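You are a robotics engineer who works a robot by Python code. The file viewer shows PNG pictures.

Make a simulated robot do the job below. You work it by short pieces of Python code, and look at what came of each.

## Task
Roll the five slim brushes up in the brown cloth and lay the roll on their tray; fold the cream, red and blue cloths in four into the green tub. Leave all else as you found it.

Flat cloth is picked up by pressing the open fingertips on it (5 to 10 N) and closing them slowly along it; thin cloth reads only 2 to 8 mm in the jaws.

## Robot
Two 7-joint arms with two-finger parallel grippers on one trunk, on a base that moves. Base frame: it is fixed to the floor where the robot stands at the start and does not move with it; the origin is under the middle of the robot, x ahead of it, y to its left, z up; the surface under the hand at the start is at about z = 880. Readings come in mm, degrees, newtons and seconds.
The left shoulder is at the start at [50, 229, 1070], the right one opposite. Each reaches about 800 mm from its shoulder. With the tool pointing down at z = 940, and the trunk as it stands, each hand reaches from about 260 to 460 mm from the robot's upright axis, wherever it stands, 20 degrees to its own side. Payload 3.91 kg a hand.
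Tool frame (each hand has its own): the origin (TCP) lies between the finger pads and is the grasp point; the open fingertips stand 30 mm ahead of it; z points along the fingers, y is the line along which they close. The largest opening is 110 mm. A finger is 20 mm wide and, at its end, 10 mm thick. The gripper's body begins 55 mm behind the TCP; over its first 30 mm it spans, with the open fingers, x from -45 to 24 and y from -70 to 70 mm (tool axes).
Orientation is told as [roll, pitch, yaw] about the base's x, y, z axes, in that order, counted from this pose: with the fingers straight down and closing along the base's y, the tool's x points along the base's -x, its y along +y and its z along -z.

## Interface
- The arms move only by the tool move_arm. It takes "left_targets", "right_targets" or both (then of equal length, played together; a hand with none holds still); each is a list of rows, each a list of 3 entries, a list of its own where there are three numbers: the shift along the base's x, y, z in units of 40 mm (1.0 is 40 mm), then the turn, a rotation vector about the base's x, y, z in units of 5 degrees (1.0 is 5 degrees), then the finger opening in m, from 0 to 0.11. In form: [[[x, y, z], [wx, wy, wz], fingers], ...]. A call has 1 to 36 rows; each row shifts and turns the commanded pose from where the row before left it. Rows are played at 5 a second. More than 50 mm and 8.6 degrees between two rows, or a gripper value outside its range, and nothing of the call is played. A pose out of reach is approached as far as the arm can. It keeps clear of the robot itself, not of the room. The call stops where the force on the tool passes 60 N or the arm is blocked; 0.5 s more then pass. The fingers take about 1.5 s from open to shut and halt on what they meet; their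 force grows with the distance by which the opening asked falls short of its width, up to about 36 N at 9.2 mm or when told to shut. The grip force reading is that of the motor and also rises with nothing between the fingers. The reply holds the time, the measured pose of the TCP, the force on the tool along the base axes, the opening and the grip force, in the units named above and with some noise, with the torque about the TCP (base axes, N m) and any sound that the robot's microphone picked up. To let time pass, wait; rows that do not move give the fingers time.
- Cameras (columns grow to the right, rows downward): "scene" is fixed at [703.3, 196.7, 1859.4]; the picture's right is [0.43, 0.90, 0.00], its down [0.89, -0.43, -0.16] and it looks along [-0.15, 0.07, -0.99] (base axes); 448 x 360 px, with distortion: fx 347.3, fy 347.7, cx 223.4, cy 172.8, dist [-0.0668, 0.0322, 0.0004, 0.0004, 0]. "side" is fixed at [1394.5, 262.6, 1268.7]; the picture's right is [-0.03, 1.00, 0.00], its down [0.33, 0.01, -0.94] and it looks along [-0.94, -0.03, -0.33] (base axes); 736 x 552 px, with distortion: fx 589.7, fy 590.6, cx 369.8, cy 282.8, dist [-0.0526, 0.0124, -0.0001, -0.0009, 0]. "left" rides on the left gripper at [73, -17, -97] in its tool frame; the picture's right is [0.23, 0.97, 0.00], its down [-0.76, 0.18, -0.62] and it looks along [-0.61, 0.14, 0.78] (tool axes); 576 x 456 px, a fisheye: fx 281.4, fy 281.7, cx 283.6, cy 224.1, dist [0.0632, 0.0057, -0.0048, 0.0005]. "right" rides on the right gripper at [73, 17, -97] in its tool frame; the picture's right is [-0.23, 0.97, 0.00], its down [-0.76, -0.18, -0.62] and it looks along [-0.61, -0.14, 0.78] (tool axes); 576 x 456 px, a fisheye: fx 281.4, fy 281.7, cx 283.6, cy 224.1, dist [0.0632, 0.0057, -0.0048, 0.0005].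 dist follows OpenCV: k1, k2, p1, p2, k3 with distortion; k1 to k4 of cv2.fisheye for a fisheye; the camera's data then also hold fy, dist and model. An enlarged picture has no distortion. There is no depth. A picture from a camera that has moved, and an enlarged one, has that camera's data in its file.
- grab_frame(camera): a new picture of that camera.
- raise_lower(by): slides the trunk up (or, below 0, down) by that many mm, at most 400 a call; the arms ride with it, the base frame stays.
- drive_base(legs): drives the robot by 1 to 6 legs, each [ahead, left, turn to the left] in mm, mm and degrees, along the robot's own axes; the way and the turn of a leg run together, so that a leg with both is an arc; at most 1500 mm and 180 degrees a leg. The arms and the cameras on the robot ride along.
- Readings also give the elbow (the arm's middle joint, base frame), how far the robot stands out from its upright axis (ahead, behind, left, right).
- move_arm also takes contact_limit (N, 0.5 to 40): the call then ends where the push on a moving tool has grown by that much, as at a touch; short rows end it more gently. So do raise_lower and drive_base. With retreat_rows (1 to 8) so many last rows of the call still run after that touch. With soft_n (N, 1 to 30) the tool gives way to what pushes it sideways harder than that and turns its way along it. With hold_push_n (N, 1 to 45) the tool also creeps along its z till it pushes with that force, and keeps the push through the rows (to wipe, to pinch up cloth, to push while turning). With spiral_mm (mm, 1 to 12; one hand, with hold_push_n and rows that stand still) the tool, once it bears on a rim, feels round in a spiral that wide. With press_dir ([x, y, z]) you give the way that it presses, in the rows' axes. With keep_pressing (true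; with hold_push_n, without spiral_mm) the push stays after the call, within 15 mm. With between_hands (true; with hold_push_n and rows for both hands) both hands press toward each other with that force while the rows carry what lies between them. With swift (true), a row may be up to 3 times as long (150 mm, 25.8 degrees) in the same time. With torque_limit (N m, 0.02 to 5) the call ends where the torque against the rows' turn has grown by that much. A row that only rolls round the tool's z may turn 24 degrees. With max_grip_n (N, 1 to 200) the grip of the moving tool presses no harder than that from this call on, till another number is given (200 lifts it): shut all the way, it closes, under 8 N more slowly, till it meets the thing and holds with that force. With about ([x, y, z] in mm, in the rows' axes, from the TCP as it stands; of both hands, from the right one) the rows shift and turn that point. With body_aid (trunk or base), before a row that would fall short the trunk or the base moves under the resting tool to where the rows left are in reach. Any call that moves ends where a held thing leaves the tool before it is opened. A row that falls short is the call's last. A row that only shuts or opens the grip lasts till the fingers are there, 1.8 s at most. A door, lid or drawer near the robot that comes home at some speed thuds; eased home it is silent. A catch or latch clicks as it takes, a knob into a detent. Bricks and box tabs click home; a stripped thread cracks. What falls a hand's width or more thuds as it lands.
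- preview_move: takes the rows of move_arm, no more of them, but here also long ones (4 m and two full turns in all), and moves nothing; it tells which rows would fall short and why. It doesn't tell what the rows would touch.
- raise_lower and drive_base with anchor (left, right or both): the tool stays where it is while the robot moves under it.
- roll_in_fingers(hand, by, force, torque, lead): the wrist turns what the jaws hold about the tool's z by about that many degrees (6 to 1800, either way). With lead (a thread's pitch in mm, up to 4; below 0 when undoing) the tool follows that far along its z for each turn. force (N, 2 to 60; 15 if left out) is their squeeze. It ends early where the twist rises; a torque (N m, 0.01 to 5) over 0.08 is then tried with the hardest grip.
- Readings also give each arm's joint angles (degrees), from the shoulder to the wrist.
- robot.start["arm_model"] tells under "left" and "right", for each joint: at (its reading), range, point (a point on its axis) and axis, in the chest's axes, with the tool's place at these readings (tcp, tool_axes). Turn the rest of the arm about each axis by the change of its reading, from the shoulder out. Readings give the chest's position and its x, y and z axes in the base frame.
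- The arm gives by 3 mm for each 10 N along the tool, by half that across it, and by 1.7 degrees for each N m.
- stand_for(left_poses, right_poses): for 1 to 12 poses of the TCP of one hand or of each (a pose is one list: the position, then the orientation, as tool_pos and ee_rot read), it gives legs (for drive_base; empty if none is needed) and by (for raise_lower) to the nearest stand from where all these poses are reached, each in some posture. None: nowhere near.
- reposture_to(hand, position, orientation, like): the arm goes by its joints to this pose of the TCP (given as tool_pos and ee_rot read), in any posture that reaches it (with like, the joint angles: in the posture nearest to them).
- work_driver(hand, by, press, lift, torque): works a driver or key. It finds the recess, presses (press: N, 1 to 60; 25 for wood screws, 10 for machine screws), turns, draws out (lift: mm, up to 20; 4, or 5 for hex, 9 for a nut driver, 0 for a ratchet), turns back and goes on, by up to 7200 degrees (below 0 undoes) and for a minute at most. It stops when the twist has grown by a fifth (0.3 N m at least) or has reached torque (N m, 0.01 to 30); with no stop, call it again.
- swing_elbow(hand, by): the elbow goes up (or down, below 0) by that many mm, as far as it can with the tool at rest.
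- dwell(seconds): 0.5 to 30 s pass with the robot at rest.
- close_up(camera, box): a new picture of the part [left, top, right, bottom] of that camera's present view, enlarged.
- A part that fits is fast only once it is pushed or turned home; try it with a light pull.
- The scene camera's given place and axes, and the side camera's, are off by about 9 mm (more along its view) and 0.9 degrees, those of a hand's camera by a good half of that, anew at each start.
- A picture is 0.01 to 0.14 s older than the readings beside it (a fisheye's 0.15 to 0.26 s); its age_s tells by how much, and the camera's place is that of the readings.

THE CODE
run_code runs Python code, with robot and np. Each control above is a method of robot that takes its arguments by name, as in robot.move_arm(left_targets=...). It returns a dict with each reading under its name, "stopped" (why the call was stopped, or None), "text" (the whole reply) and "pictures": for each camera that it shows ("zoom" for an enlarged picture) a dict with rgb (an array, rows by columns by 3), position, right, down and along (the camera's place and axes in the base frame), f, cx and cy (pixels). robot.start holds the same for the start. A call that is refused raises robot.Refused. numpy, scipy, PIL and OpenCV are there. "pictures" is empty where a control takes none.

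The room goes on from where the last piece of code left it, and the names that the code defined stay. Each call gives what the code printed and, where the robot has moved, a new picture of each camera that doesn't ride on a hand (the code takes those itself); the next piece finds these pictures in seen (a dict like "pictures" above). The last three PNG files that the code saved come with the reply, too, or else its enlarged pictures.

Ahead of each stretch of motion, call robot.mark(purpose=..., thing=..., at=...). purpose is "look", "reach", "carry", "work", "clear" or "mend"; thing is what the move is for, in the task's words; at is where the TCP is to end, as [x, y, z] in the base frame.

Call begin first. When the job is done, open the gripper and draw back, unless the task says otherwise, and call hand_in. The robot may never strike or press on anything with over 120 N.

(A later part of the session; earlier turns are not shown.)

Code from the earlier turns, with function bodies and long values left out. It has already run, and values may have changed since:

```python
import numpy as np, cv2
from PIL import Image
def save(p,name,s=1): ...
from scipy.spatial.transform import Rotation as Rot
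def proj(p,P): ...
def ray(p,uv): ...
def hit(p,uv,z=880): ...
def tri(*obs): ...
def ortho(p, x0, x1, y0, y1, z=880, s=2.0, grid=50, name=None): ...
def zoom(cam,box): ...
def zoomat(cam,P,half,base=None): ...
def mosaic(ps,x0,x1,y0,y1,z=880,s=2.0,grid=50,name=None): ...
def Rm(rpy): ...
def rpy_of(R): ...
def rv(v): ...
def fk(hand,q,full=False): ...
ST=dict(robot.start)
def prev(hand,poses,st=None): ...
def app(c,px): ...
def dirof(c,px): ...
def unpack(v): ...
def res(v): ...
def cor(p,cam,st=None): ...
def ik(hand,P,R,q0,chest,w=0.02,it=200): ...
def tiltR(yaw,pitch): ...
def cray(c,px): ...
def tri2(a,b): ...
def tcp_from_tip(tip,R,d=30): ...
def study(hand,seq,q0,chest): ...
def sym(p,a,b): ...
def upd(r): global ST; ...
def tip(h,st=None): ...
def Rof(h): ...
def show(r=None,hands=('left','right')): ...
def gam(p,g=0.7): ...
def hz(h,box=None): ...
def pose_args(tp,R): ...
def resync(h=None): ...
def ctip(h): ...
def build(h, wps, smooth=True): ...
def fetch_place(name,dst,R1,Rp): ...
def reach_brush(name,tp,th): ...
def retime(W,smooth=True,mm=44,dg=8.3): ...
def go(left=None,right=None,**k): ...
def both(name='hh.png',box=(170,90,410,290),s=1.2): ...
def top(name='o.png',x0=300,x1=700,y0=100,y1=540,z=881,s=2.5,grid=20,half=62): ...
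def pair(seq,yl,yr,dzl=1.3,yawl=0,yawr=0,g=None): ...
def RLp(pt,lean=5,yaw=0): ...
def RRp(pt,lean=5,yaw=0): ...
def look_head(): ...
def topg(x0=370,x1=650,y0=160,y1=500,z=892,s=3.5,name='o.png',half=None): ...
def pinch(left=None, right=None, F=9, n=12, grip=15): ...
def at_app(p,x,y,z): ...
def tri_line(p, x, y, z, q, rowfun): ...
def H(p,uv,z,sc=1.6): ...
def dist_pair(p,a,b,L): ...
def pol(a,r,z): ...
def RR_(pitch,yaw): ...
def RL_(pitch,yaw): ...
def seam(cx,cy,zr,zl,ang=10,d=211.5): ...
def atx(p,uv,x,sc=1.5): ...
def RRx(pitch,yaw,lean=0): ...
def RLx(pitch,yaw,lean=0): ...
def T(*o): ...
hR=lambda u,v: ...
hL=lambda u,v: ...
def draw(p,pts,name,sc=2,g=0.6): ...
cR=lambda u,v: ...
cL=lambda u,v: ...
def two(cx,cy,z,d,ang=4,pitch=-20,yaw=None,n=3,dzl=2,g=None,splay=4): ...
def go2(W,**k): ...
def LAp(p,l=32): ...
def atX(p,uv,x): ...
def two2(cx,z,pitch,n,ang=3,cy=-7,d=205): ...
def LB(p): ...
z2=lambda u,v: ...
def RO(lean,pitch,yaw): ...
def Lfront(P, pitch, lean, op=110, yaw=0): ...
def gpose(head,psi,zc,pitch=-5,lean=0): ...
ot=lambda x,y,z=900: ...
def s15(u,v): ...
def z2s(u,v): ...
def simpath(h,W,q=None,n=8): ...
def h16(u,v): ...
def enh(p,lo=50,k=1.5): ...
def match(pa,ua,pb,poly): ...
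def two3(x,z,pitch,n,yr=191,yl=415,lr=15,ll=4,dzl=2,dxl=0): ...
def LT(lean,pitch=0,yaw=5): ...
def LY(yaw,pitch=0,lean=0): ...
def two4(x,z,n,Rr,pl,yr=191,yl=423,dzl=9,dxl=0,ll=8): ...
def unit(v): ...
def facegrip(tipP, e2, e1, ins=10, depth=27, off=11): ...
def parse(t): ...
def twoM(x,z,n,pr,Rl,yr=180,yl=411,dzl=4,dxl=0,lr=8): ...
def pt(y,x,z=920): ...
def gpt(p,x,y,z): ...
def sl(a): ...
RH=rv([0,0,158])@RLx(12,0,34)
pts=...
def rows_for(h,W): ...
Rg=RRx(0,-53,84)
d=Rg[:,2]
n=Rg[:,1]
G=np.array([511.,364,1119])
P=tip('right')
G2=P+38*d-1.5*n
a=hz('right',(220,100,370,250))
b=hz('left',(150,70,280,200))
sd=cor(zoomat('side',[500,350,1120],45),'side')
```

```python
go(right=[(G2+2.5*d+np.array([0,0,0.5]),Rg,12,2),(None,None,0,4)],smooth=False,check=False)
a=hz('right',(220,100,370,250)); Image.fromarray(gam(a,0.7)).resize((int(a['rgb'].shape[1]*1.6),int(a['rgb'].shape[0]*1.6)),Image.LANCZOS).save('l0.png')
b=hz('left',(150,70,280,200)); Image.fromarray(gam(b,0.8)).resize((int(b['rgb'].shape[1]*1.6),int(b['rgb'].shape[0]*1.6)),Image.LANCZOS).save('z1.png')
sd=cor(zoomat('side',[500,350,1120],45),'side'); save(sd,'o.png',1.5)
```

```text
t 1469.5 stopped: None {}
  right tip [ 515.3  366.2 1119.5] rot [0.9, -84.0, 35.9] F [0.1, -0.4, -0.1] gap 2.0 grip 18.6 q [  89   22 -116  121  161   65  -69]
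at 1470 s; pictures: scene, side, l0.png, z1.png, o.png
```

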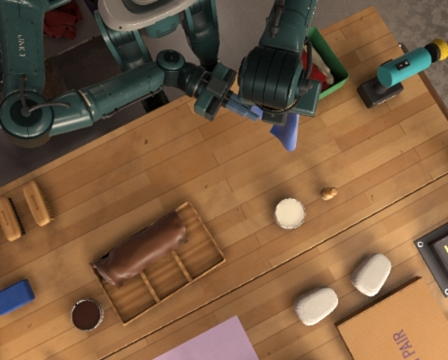

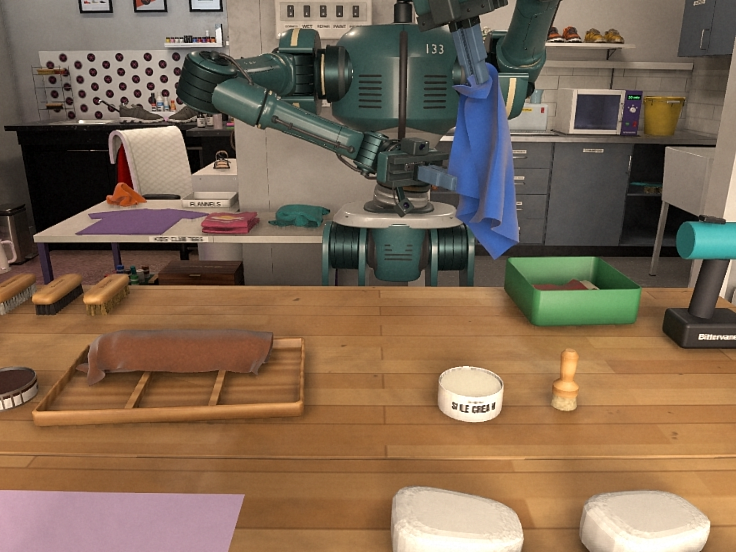

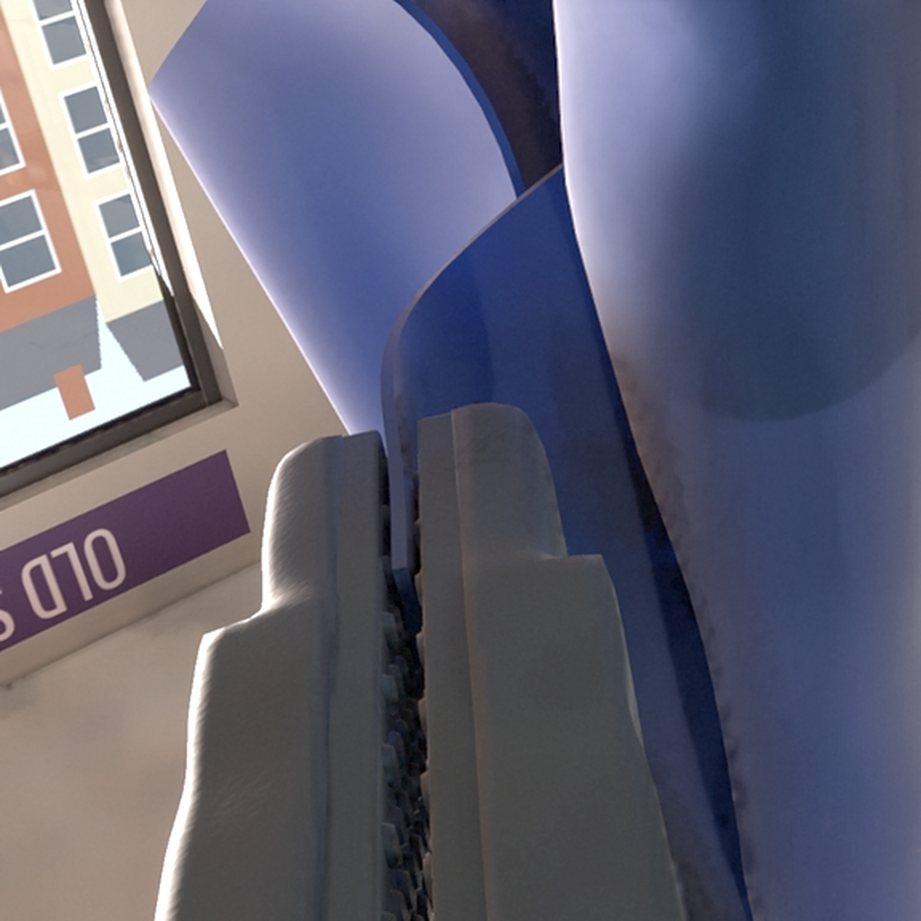

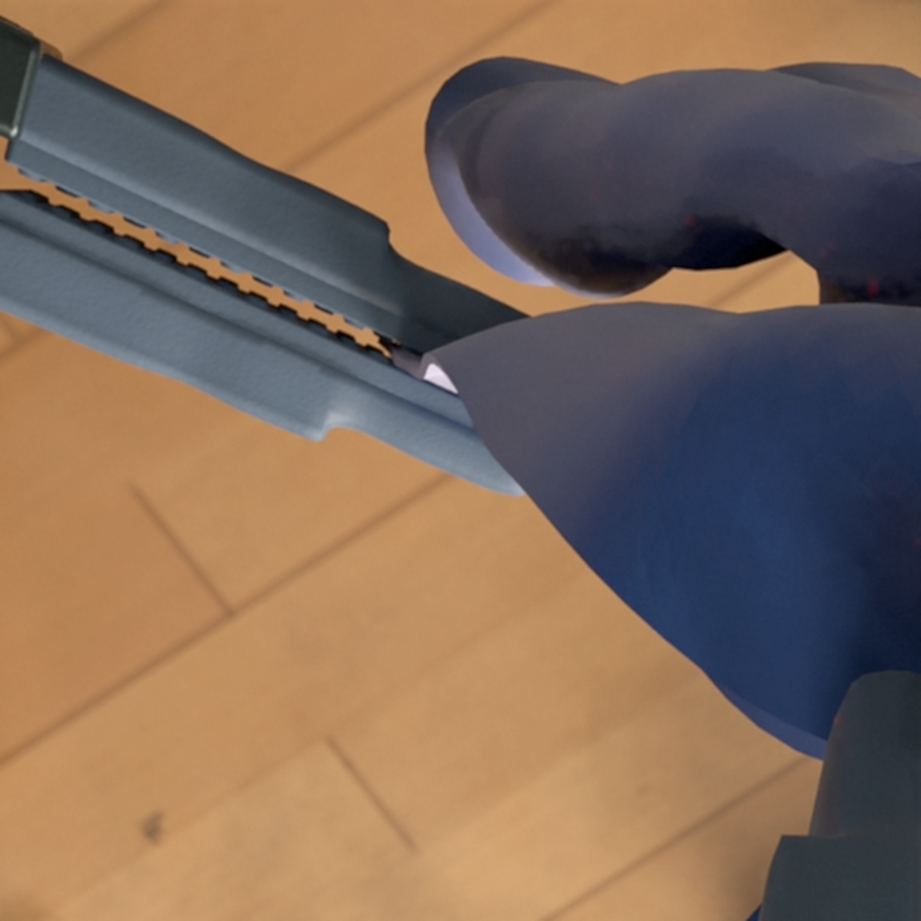

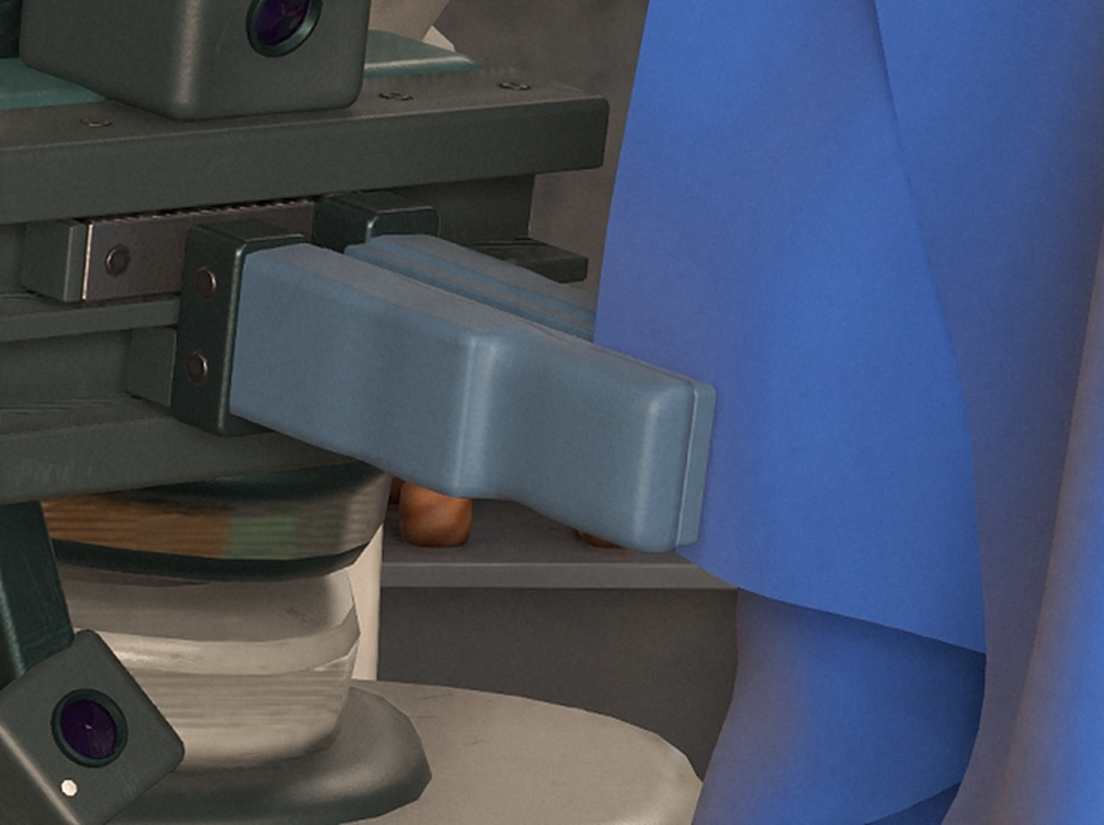

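```python
RLn=rv([-8,-24,0])@RR_(0,-37)
def sl(Ra,Rb,t): return Rot.from_rotvec(Rot.from_matrix(Rb@Ra.T).as_rotvec()*t).as_matrix()@Ra
Rl0=Rof('left')
WR=[([500,295,1122],RRx(0,-33,81),0,4),([502,252,1125],RRx(0,-14,82),0,4),([496,228,1195],RRx(5,-10,52),0,5),([492,216,1285],RRx(10,-10,24),0,5)]
WL=[([562,376,1256],sl(Rl0,RLn,.2),0,4),([578,362,1240],sl(Rl0,RLn,.45),0,4),([600,340,1222],sl(Rl0,RLn,.75),0,5),([618,318,1212],RLn,0,5)]
for r_,l_ in zip(WR,WL): print(np.linalg.norm(np.array(r_[0])-l_[0]))
simpath('right',[(w[0],w[1]) for w in WR],n=12); simpath('left',[(w[0],w[1]) for w in WL])
```

```text
168.40724449975423
176.35475610257865
155.2063143045411
177.78920102188434
[ 500  295 1122] [  92.   47. -117.  124.  139.   25.  -56.] 0.0 0.0 elbow [ 311. -155. 1272.]
[ 502  252 1125] [ 26.  36. -27. 110. 103. -49. -50.] 0.0 0.0 elbow [ 215. -117. 1052.]
[ 496  228 1195] [ 64.  43. -44. 107. 102. -74. -21.] 0.0 0.0 elbow [ 305. -141. 1181.]
[ 492  216 1285] [107.  33. -76.  85. 121. -95. -17.] 0.0 0.0 elbow [ 344.  -93. 1356.]
[ 562  376 1256] [ 120.    8. -104.   60.  111. -107.   10.] 0.0 0.0 elbow [ 357.  543. 1424.]
[ 578  362 1240] [117.  13. -99.  68. 105. -98.  15.] 0.0 0.0 elbow [ 361.  568. 1408.]
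[ 600  340 1222] [111.  17. -93.  75.  95. -89.  21.] 0.0 0.0 elbow [ 368.  589. 1382.]
[ 618  318 1212] [106.  19. -88.  80.  86. -81.  25.] 0.0 0.0 elbow [ 374.  600. 1356.]
at 1470 s; pictures: none, as the robot has not moved
```

```python
go(right=WR,left=WL,dry=True)
robot.mark(purpose='work',thing='blue cloth',at=[487,204,1312])
go(right=WR,left=WL)
sd=cor(zoomat('side',[540,280,1150],170),'side'); save(sd,'z1.png',1.5)
```

```text
PREVIEW rows 18 max step 24 mm 8.1 deg: every row is in reach
t 1473.8 stopped: None {}
  left tip [ 614.6  314.9 1215.2] rot [7.3, -24.3, -38.5] F [-8.3, -4.2, 6.6] gap 2.7 grip 26.7 q [ 123   16 -113   80  108  -64   23]
  right tip [ 493.7  217.7 1282. ] rot [10.7, -23.4, 75.0] F [7.1, 5.6, -6.8] gap 2.2 grip 19.7 q [105  32 -73  85 119 -96 -15]
at 1474 s; pictures: scene, side, z1.png
```

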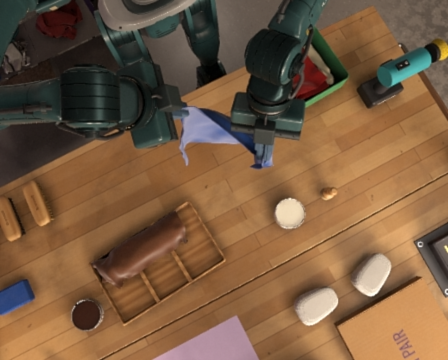

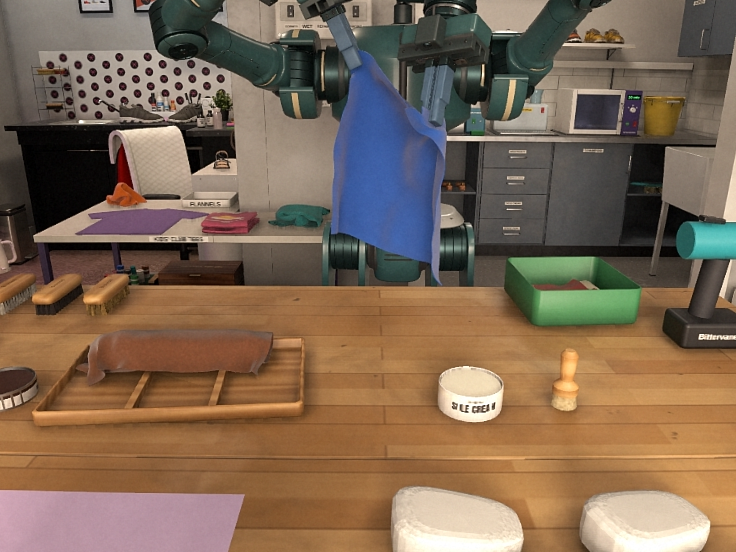

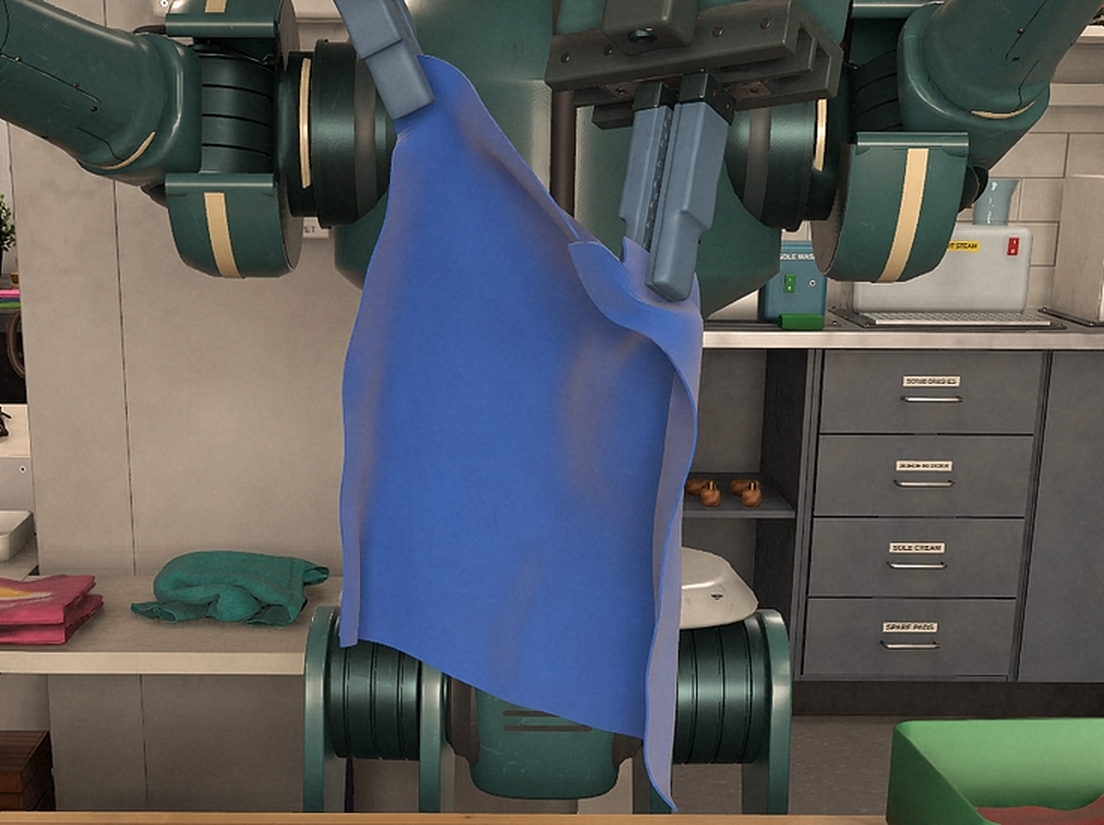

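```python
print(T((sd,s15(340,646)),(cor(seen['scene'],'scene'),(187,165))))
Sm=np.diag([1,-1,1.])
def mR(R): return Sm@R@Sm
RHr=mR(RH)
print(np.round(RHr-rv([0,0,-158])@RRx(12,0,34),3))
WR2=[([505,212,1315],rv([0,0,-55])@RRx(12,0,26),0,6),([525,220,1328],rv([0,0,-108])@RRx(12,0,30),0,7),([544,229,1335],RHr,0,7)]
simpath('right',[(w[0],w[1]) for w in WR2])
WL2=[([620,345,1200],rv([-15,-15,0])@RR_(0,-50),30,4),([570,372,1150],RLx(-6,12,56),34,7),([522,345,1105],RLx(0,0,92),34,7)]
simpath('left',[(w[0],w[1]) for w in WL2])
robot.mark(purpose='clear',thing='blue cloth',at=[595,305,1215])
go(left=[([592,300,1190],RLn,0,3),(None,None,26,3)],right=[([493,214,1296],RRx(10,-10,24),0,3),(None,None,0,3)])
sd=cor(zoomat('side',[540,280,1150],170),'side'); save(sd,'z1.png',1.5)
```

```text
(array([ 530.8,  179.4, 1044. ]), [1.3, 1.3])
[[0. 0. 0.]
 [0. 0. 0.]
 [0. 0. 0.]]
[ 505  212 1315] [113.  38. -77.  96. 110. -86.  33.] 0.0 0.0 elbow [ 321. -115. 1377.]
[ 525  220 1328] [128.  26. -91.  97.  95. -90.  93.] 0.0 0.0 elbow [ 314.  -61. 1446.]
[ 544  229 1335] [ 135.    1. -109.   70.  104. -105.  128.] 0.0 0.0 elbow [ 310.   71. 1487.]
[ 620  345 1200] [101.  23. -83.  75.  94. -83.   3.] 0.0 0.0 elbow [ 373.  622. 1332.]
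[ 570  372 1150] [ 63.  45. -52.  97. 102. -61. -41.] 0.0 0.0 elbow [ 297.  726. 1179.]
[ 522  345 1105] [ 27.  20. -14.  87. 113. -78. -71.] 0.0 0.0 elbow [ 237.  618. 1019.]
t 1475.9 stopped: None {}
  left tip [ 591.5  300.7 1189.5] rot [8.4, -24.2, -38.7] F [-0.9, 1.3, 0.4] gap 26.4 grip 0.0 q [ 124   16 -115   87  104  -61   31]
  right tip [ 492.5  214.3 1296.2] rot [10.8, -23.9, 75.5] F [0.0, 0.1, -0.1] gap 2.0 grip 19.3 q [106  32 -72  83 120 -98 -16]
at 1476 s; pictures: scene, side, z1.png
```

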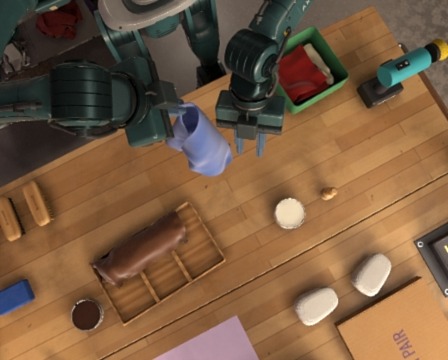

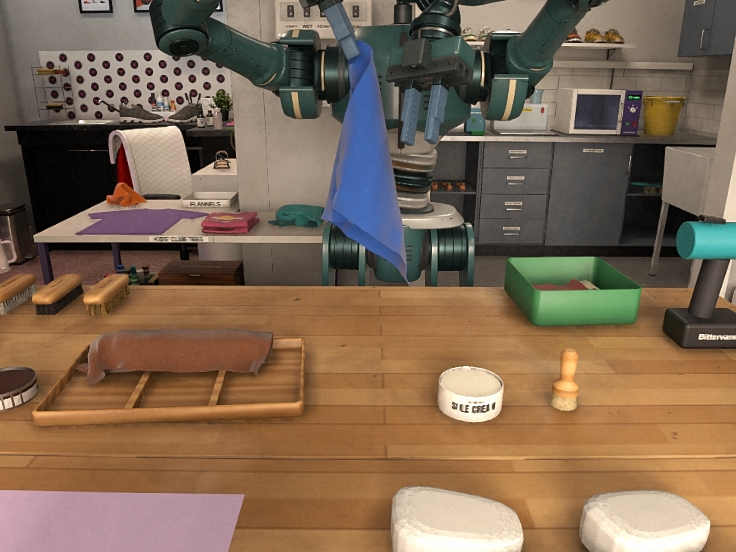

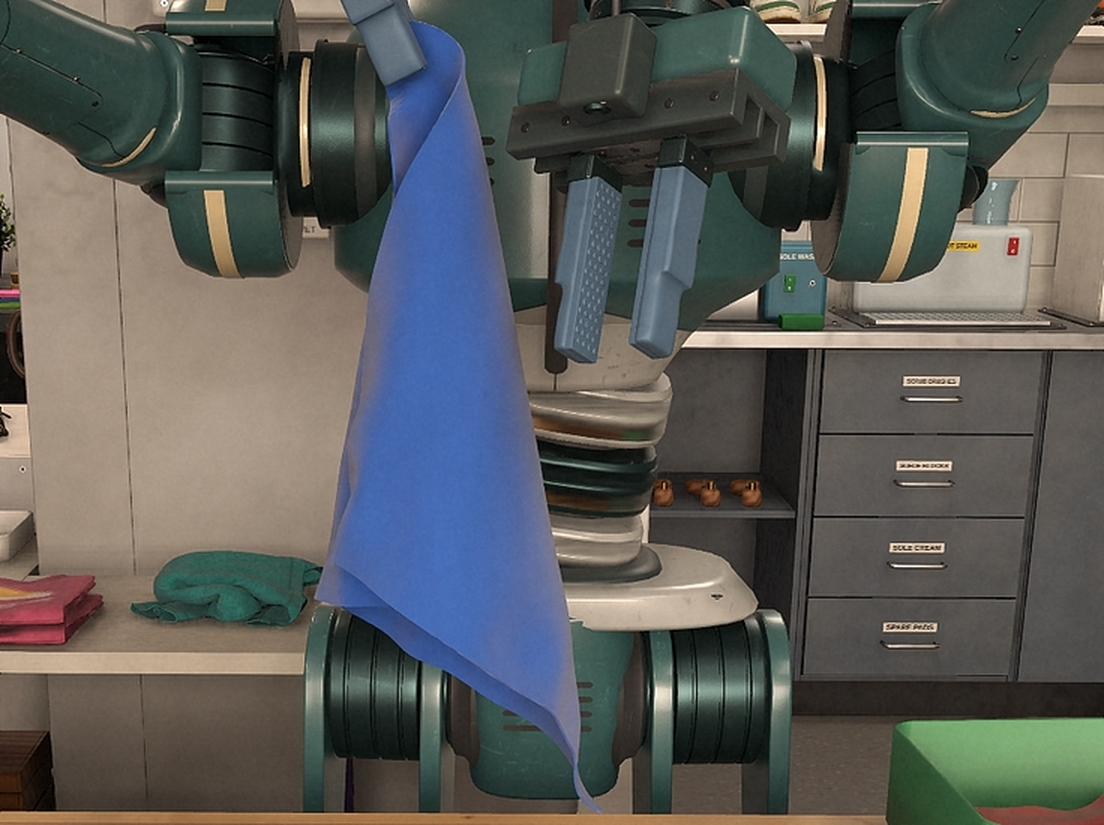

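```python
WL2=[([600,350,1178],rv([-16,-14,0])@RR_(0,-52),30,6),([562,378,1140],RLx(-5,10,57),34,7),([528,348,1092],RLx(0,0,92),34,7)]
robot.mark(purpose='reach',thing='blue cloth',at=[528,378,1092])
go(right=WR2,left=WL2)
upd(robot.dwell(seconds=1.5))
a=hz('left',(190,60,400,280)); Image.fromarray(gam(a,0.7)).resize((int(a['rgb'].shape[1]*1.6),int(a['rgb'].shape[0]*1.6)),Image.LANCZOS).save('l0.png')
b=hz('right',(190,70,390,270)); Image.fromarray(gam(b,0.8)).resize((int(b['rgb'].shape[1]*1.6),int(b['rgb'].shape[0]*1.6)),Image.LANCZOS).save('z1.png')
sd=cor(zoomat('side',[530,260,1110],90),'side'); save(sd,'o.png',1.5)
```

```text
t 1481.3 stopped: None {}
  left tip [ 527.6  348.7 1091.9] rot [-174.2, -87.7, 84.4] F [-2.6, 2.0, 0.3] gap 32.5 grip 0.0 q [ 44  42 -54  84 152 -58 -94]
  right tip [ 543.4  229.3 1335. ] rot [14.4, -33.5, -75.9] F [-0.1, -1.2, -0.9] gap 2.0 grip 19.1 q [ 136    1 -111   70  105 -104  128]
at 1484 s; pictures: scene, side, l0.png, z1.png, o.png
```

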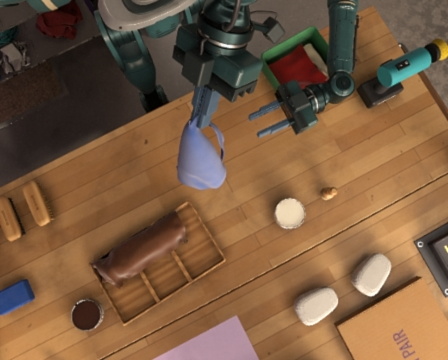

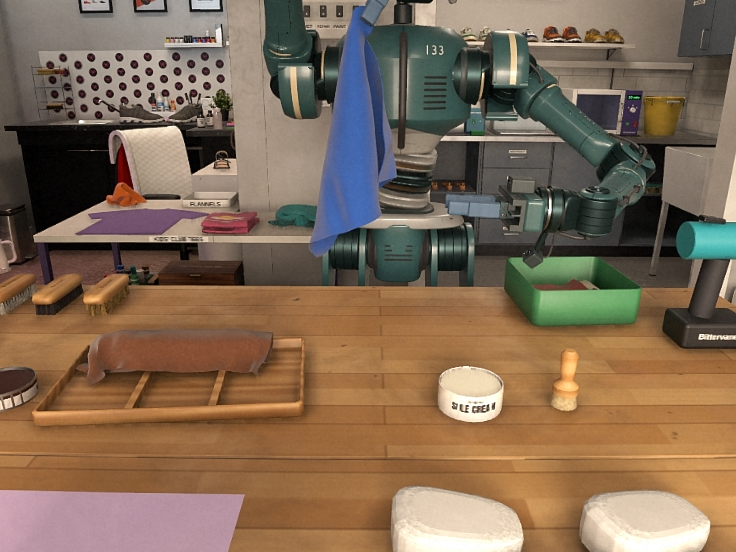

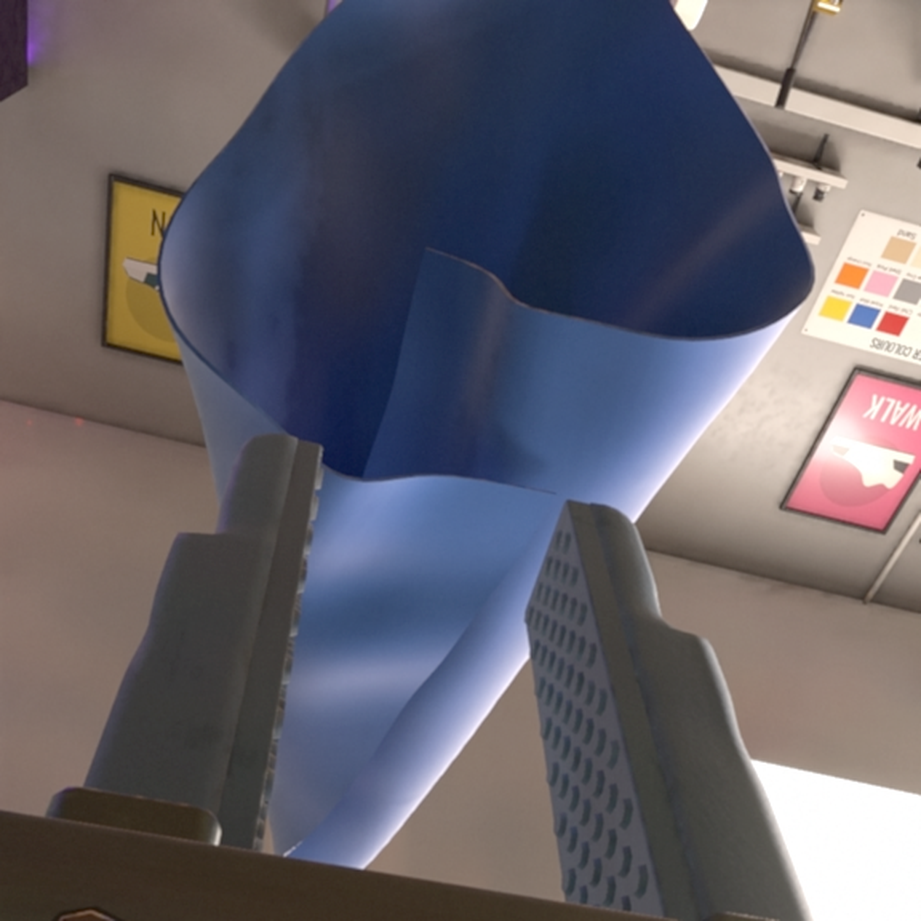

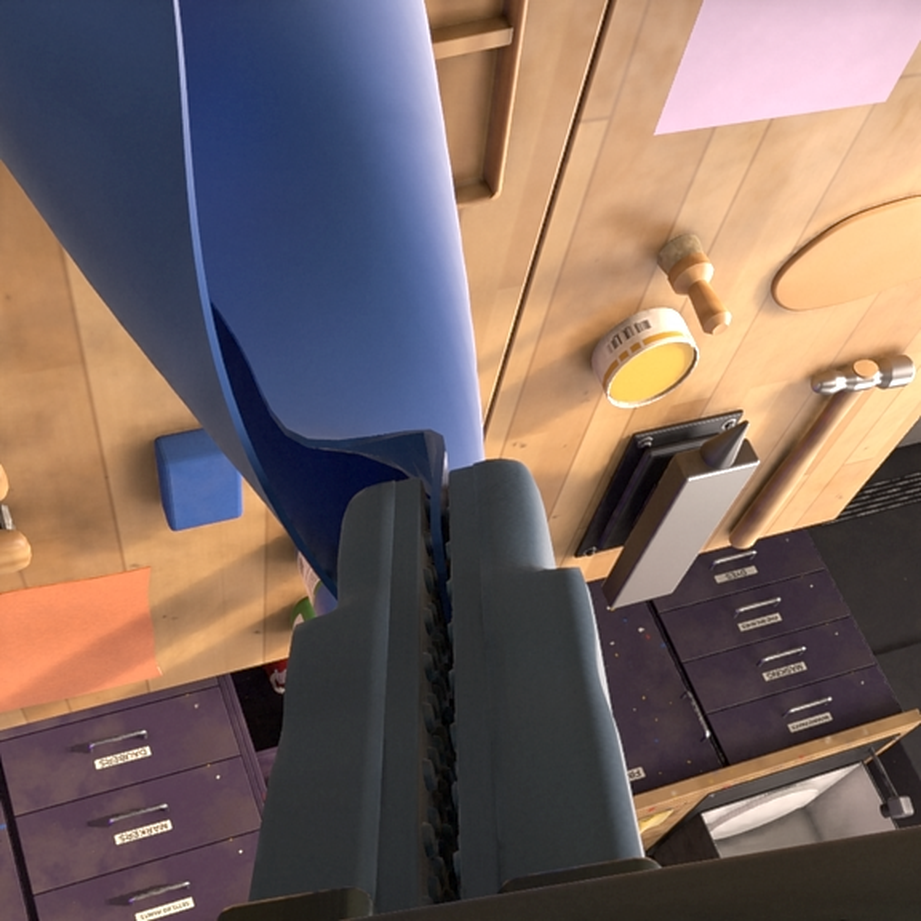

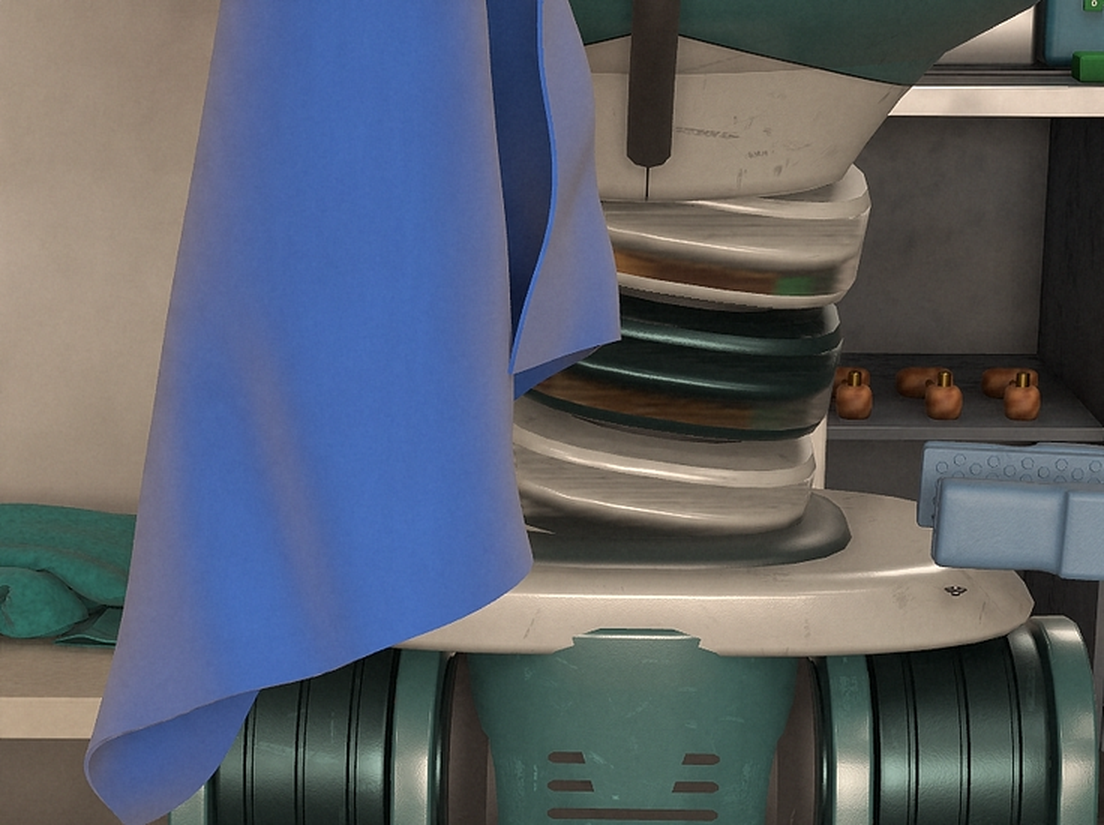

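```python
tR=tip('right'); 
dr=ray(a,h16(427,250)); dr=dr/np.linalg.norm(dr)
for s_ in range(200,290,10):
    X=a['position']+dr*s_; print(s_,np.round(X),round(np.linalg.norm(X-tR),1),np.round(gpt(sd,*X)*1.5))
print('A',T((a,h16(557,492)),(sd,s15(512,372))))
pl=[s15(*p) for p in [(530,572),(480,607),(400,645),(300,675),(200,705),(110,738)]]
for u in [(740,335),(790,318),(812,280),(790,215),(760,140)]: print(u,match(a,h16(*u),sd,pl))
pl=[s15(*p) for p in [(512,372),(560,357),(620,341),(560,375),(515,398)]]
for u in [(480,480),(400,477),(350,475),(300,445),(230,390),(170,320)]: print(u,match(a,h16(*u),sd,pl))
b=hz('right'); save(b,'z1.png',1.6)
pS=cor(zoomat('scene',[545,235,1130],50),'scene'); save(pS,'o.png',2)
```

```text
200 [ 524.  283. 1075.] 266.0 [651. 560.]
210 [ 524.  273. 1078.] 261.4 [613. 548.]
220 [ 525.  264. 1081.] 257.1 [574. 537.]
230 [ 526.  254. 1084.] 253.1 [535. 526.]
240 [ 526.  245. 1087.] 249.5 [496. 515.]
250 [ 527.  235. 1089.] 246.2 [457. 504.]
260 [ 528.  225. 1092.] 243.2 [418. 492.]
270 [ 529.  216. 1095.] 240.7 [379. 481.]
280 [ 529.  206. 1098.] 238.5 [339. 470.]
A (array([ 570. ,  249.6, 1130.8]), [1.5, 1.5])
(740, 335) (array([ 596.1,  250.8, 1086.4]), 0.1, array([550., 621.]))
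(790, 318) (array([ 608.8,  241.8, 1083. ]), 0.2, array([506., 650.]))
(812, 280) (array([ 615.6,  228. , 1077.6]), 0.1, array([439., 682.]))
(790, 215) (array([ 612.2,  207.6, 1069.8]), 0.1, array([343., 713.]))
(760, 140) (array([ 606.4,  182.7, 1060.2]), 0.1, array([229., 747.]))
(480, 480) (array([ 548.5,  262.9, 1126.8]), 0.0, array([611., 392.]))
(400, 477) (array([ 530.3,  266.9, 1128.1]), 0.0, array([629., 372.]))
(350, 475) (array([ 519.1,  272. , 1127.6]), 0.1, array([652., 366.]))
(300, 445) (array([ 507.5,  270.1, 1123.9]), 0.0, array([643., 374.]))
(230, 390) (array([ 490.7,  260.5, 1119.7]), 0.0, array([602., 380.]))
(170, 320) (array([ 474.9,  247.1, 1112.8]), 0.1, array([546., 397.]))
at 1487 s; pictures: z1.png, o.png
```

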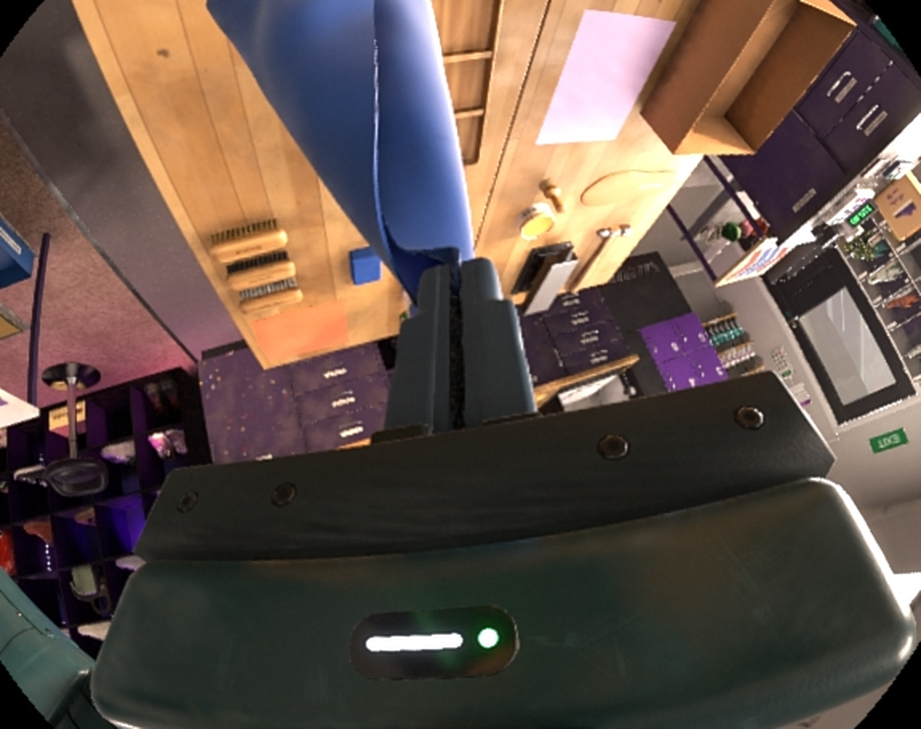

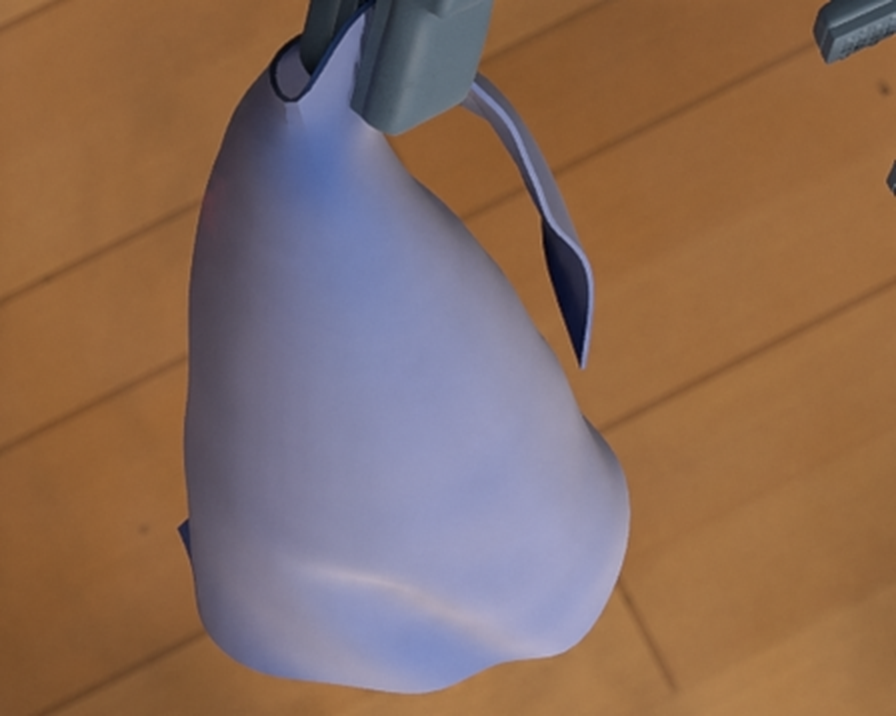

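```python
R2=rv([0,0,-162])@RRx(0,0,22)
simpath('right',[([544,222,1328],R2)])
robot.mark(purpose='work',thing='blue cloth',at=[540,233,1356])
go(right=[([544,222,1328],R2,0,5)])
upd(robot.dwell(seconds=1.5))
a=hz('left',(190,60,400,280)); Image.fromarray(gam(a,0.7)).resize((int(a['rgb'].shape[1]*1.6),int(a['rgb'].shape[0]*1.6)),Image.LANCZOS).save('l0.png')
pS=cor(zoomat('scene',[545,235,1130],50),'scene'); save(pS,'z1.png',2)
sd=cor(zoomat('side',[530,260,1110],90),'side'); save(sd,'o.png',1.5)
```

```text
[ 544  222 1328] [ 130.    0. -108.   55.  113. -112.  119.] 0.0 0.0 elbow [ 327.   78. 1467.]
t 1488.5 stopped: None {}
  right tip [ 543.5  222.6 1328.4] rot [0.0, -22.0, -72.1] F [0.5, -0.4, -0.6] gap 2.0 grip 19.6 q [ 132   -1 -112   55  116 -110  118]
at 1491 s; pictures: scene, side, l0.png, z1.png, o.png
```

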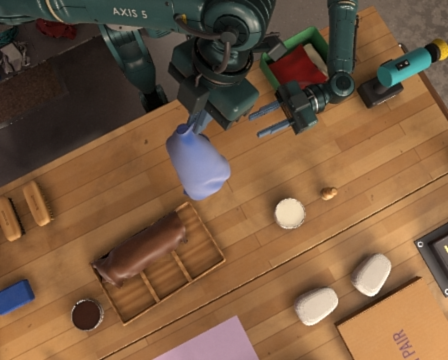

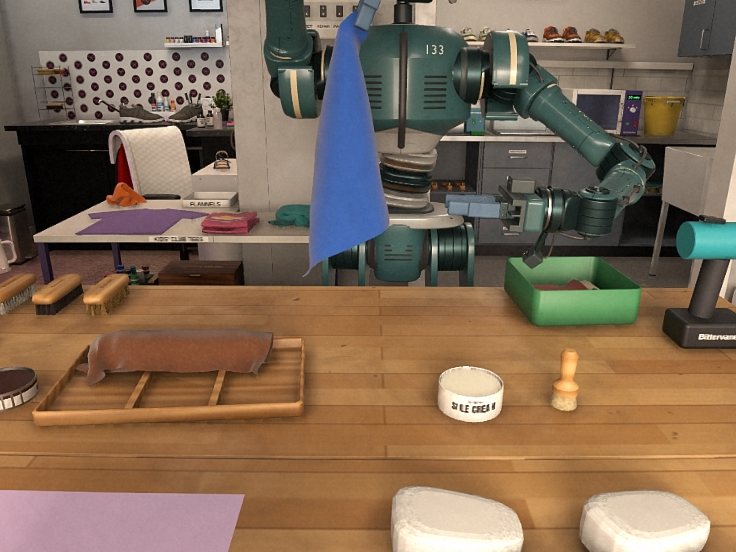

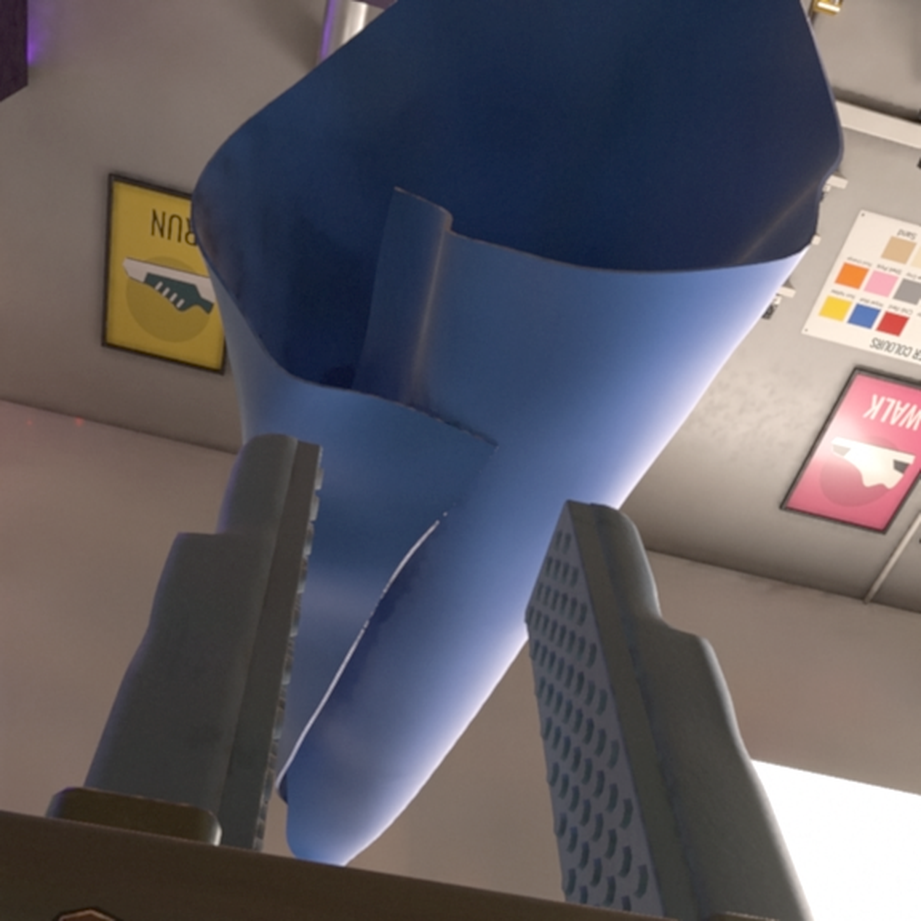

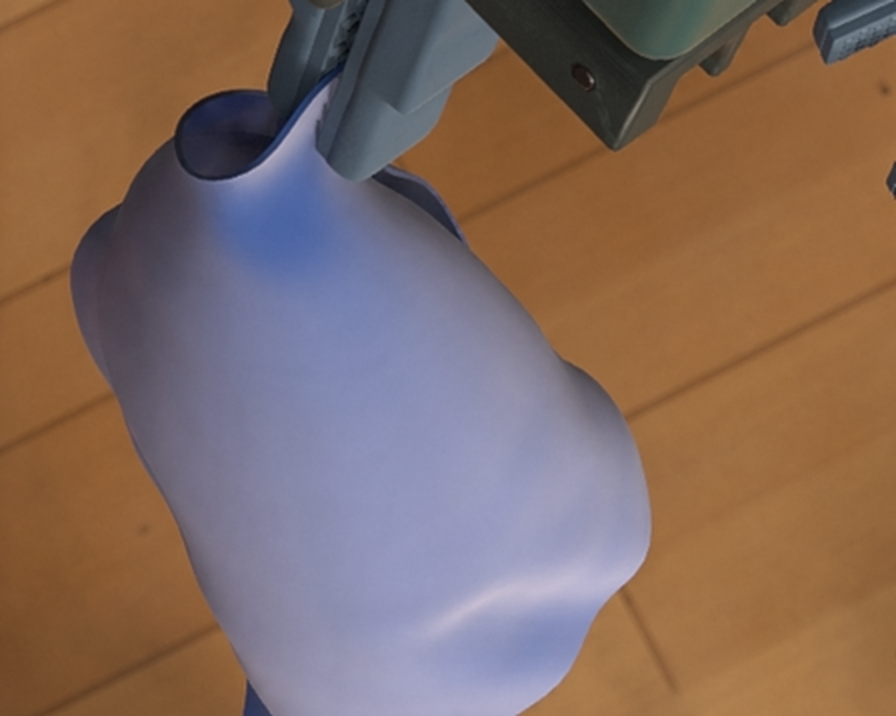

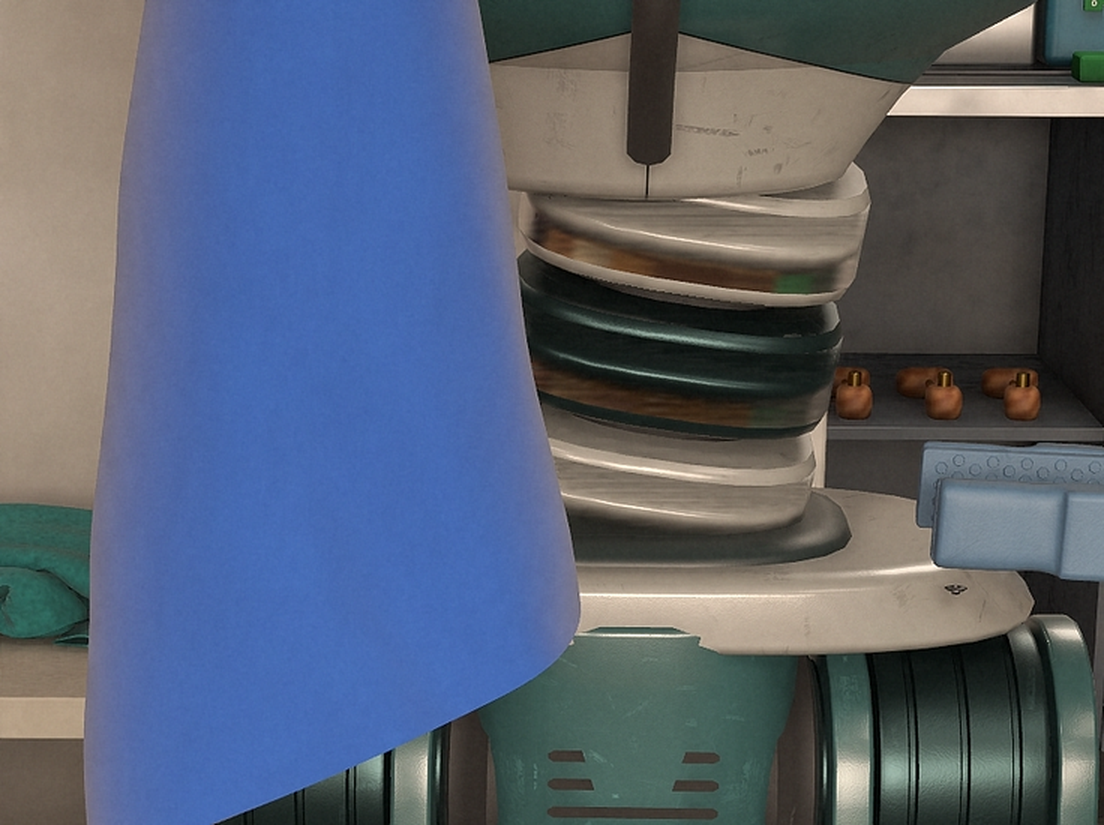

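```python
def Ry(yaw,lean,pitch=0): return rv([0,0,yaw])@RRx(pitch,0,lean)
W=[([530,215,1322],Ry(-115,22)),([520,208,1315],Ry(-65,20,-3)),([520,205,1310],Ry(-15,8,-12)),([535,205,1310],Ry(30,-12,-10)),([560,208,1315],Ry(68,-38,-3)),([590,212,1322],Ry(95,-66)),([612,215,1328],Ry(110,-92))]
q=simpath('right',W,n=10)
print(robot.preview_move(right_targets=rows_for('right',W))['text'])
for yw in (90,130,150):
    W2=W[:-2]+[([590,212,1322],Ry((68+yw)/2+8,-66)),([612,215,1328],Ry(yw,-92))]
    print(yw,robot.preview_move(right_targets=rows_for('right',W2))['text'])
```

```text
[ 530  215 1322] [131.  17. -99.  82. 106. -98.  87.] 0.0 0.0 elbow [ 318.  -11. 1467.]
[ 520  208 1315] [124.  28. -89.  91. 106. -92.  39.] 0.0 0.0 elbow [ 320.  -71. 1430.]
[ 520  205 1310] [124.  26. -91.  86. 110. -95. -14.] 0.0 0.0 elbow [ 325.  -61. 1431.]
[ 535  205 1310] [127.  19. -97.  79. 108. -99. -60.] 0.0 0.0 elbow [ 327.  -23. 1451.]
[ 560  208 1315] [129.  20. -99.  93.  88. -93. -88.] 0.0 0.0 elbow [ 320.  -27. 1457.]
[ 590  212 1322] [116.  34. -91. 115.  50. -79. -98.] 0.0 0.0 elbow [ 327.  -99. 1388.]
[ 612  215 1328] [ 91.  45. -82. 122.   8. -57. -97.] 0.0 0.0 elbow [ 320. -146. 1280.]
every row is in reach
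90 every row is in reach
130 every row is in reach
150 every row is in reach
at 1494 s; pictures: scene, side
```

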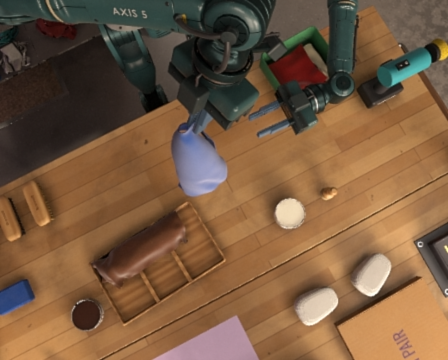

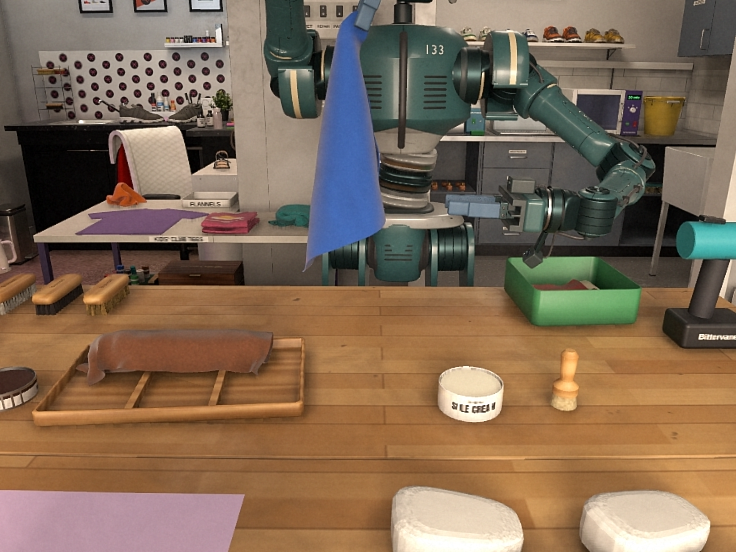

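```python
robot.mark(purpose='work',thing='blue cloth',at=[585,205,1330])
go(right=[(w[0],w[1],0,n_) for w,n_ in zip(W[:5],(7,7,7,7,7))],smooth=False)
go(right=[([590,212,1322],Ry(95,-66),0,5),([608,215,1328],Ry(110,-88),0,5)],smooth=False)
upd(robot.dwell(seconds=2.5))
a=hz('left',(210,50,440,280)); Image.fromarray(gam(a,0.7)).resize((int(a['rgb'].shape[1]*1.6),int(a['rgb'].shape[0]*1.6)),Image.LANCZOS).save('l0.png')
pS=cor(zoomat('scene',[590,225,1130],50),'scene'); save(pS,'z1.png',2)
sd=cor(zoomat('side',[580,250,1110],90),'side'); save(sd,'o.png',1.5)
```

```text
t 1501.2 stopped: None {}
  right tip [ 559.3  207.5 1314.5] rot [-3.9, 37.8, 155.5] F [-0.1, -0.8, -0.8] gap 2.0 grip 18.9 q [126  20 -94  93  86 -96 -88]
t 1503.8 stopped: None {}
  right tip [ 606.8  214.7 1327.8] rot [-4.6, 87.9, -164.6] F [0.2, -0.9, -0.4] gap 2.0 grip 19.1 q [ 113   44 -103  122   14  -55  -84]
at 1506 s; pictures: scene, side, l0.png, z1.png, o.png
```

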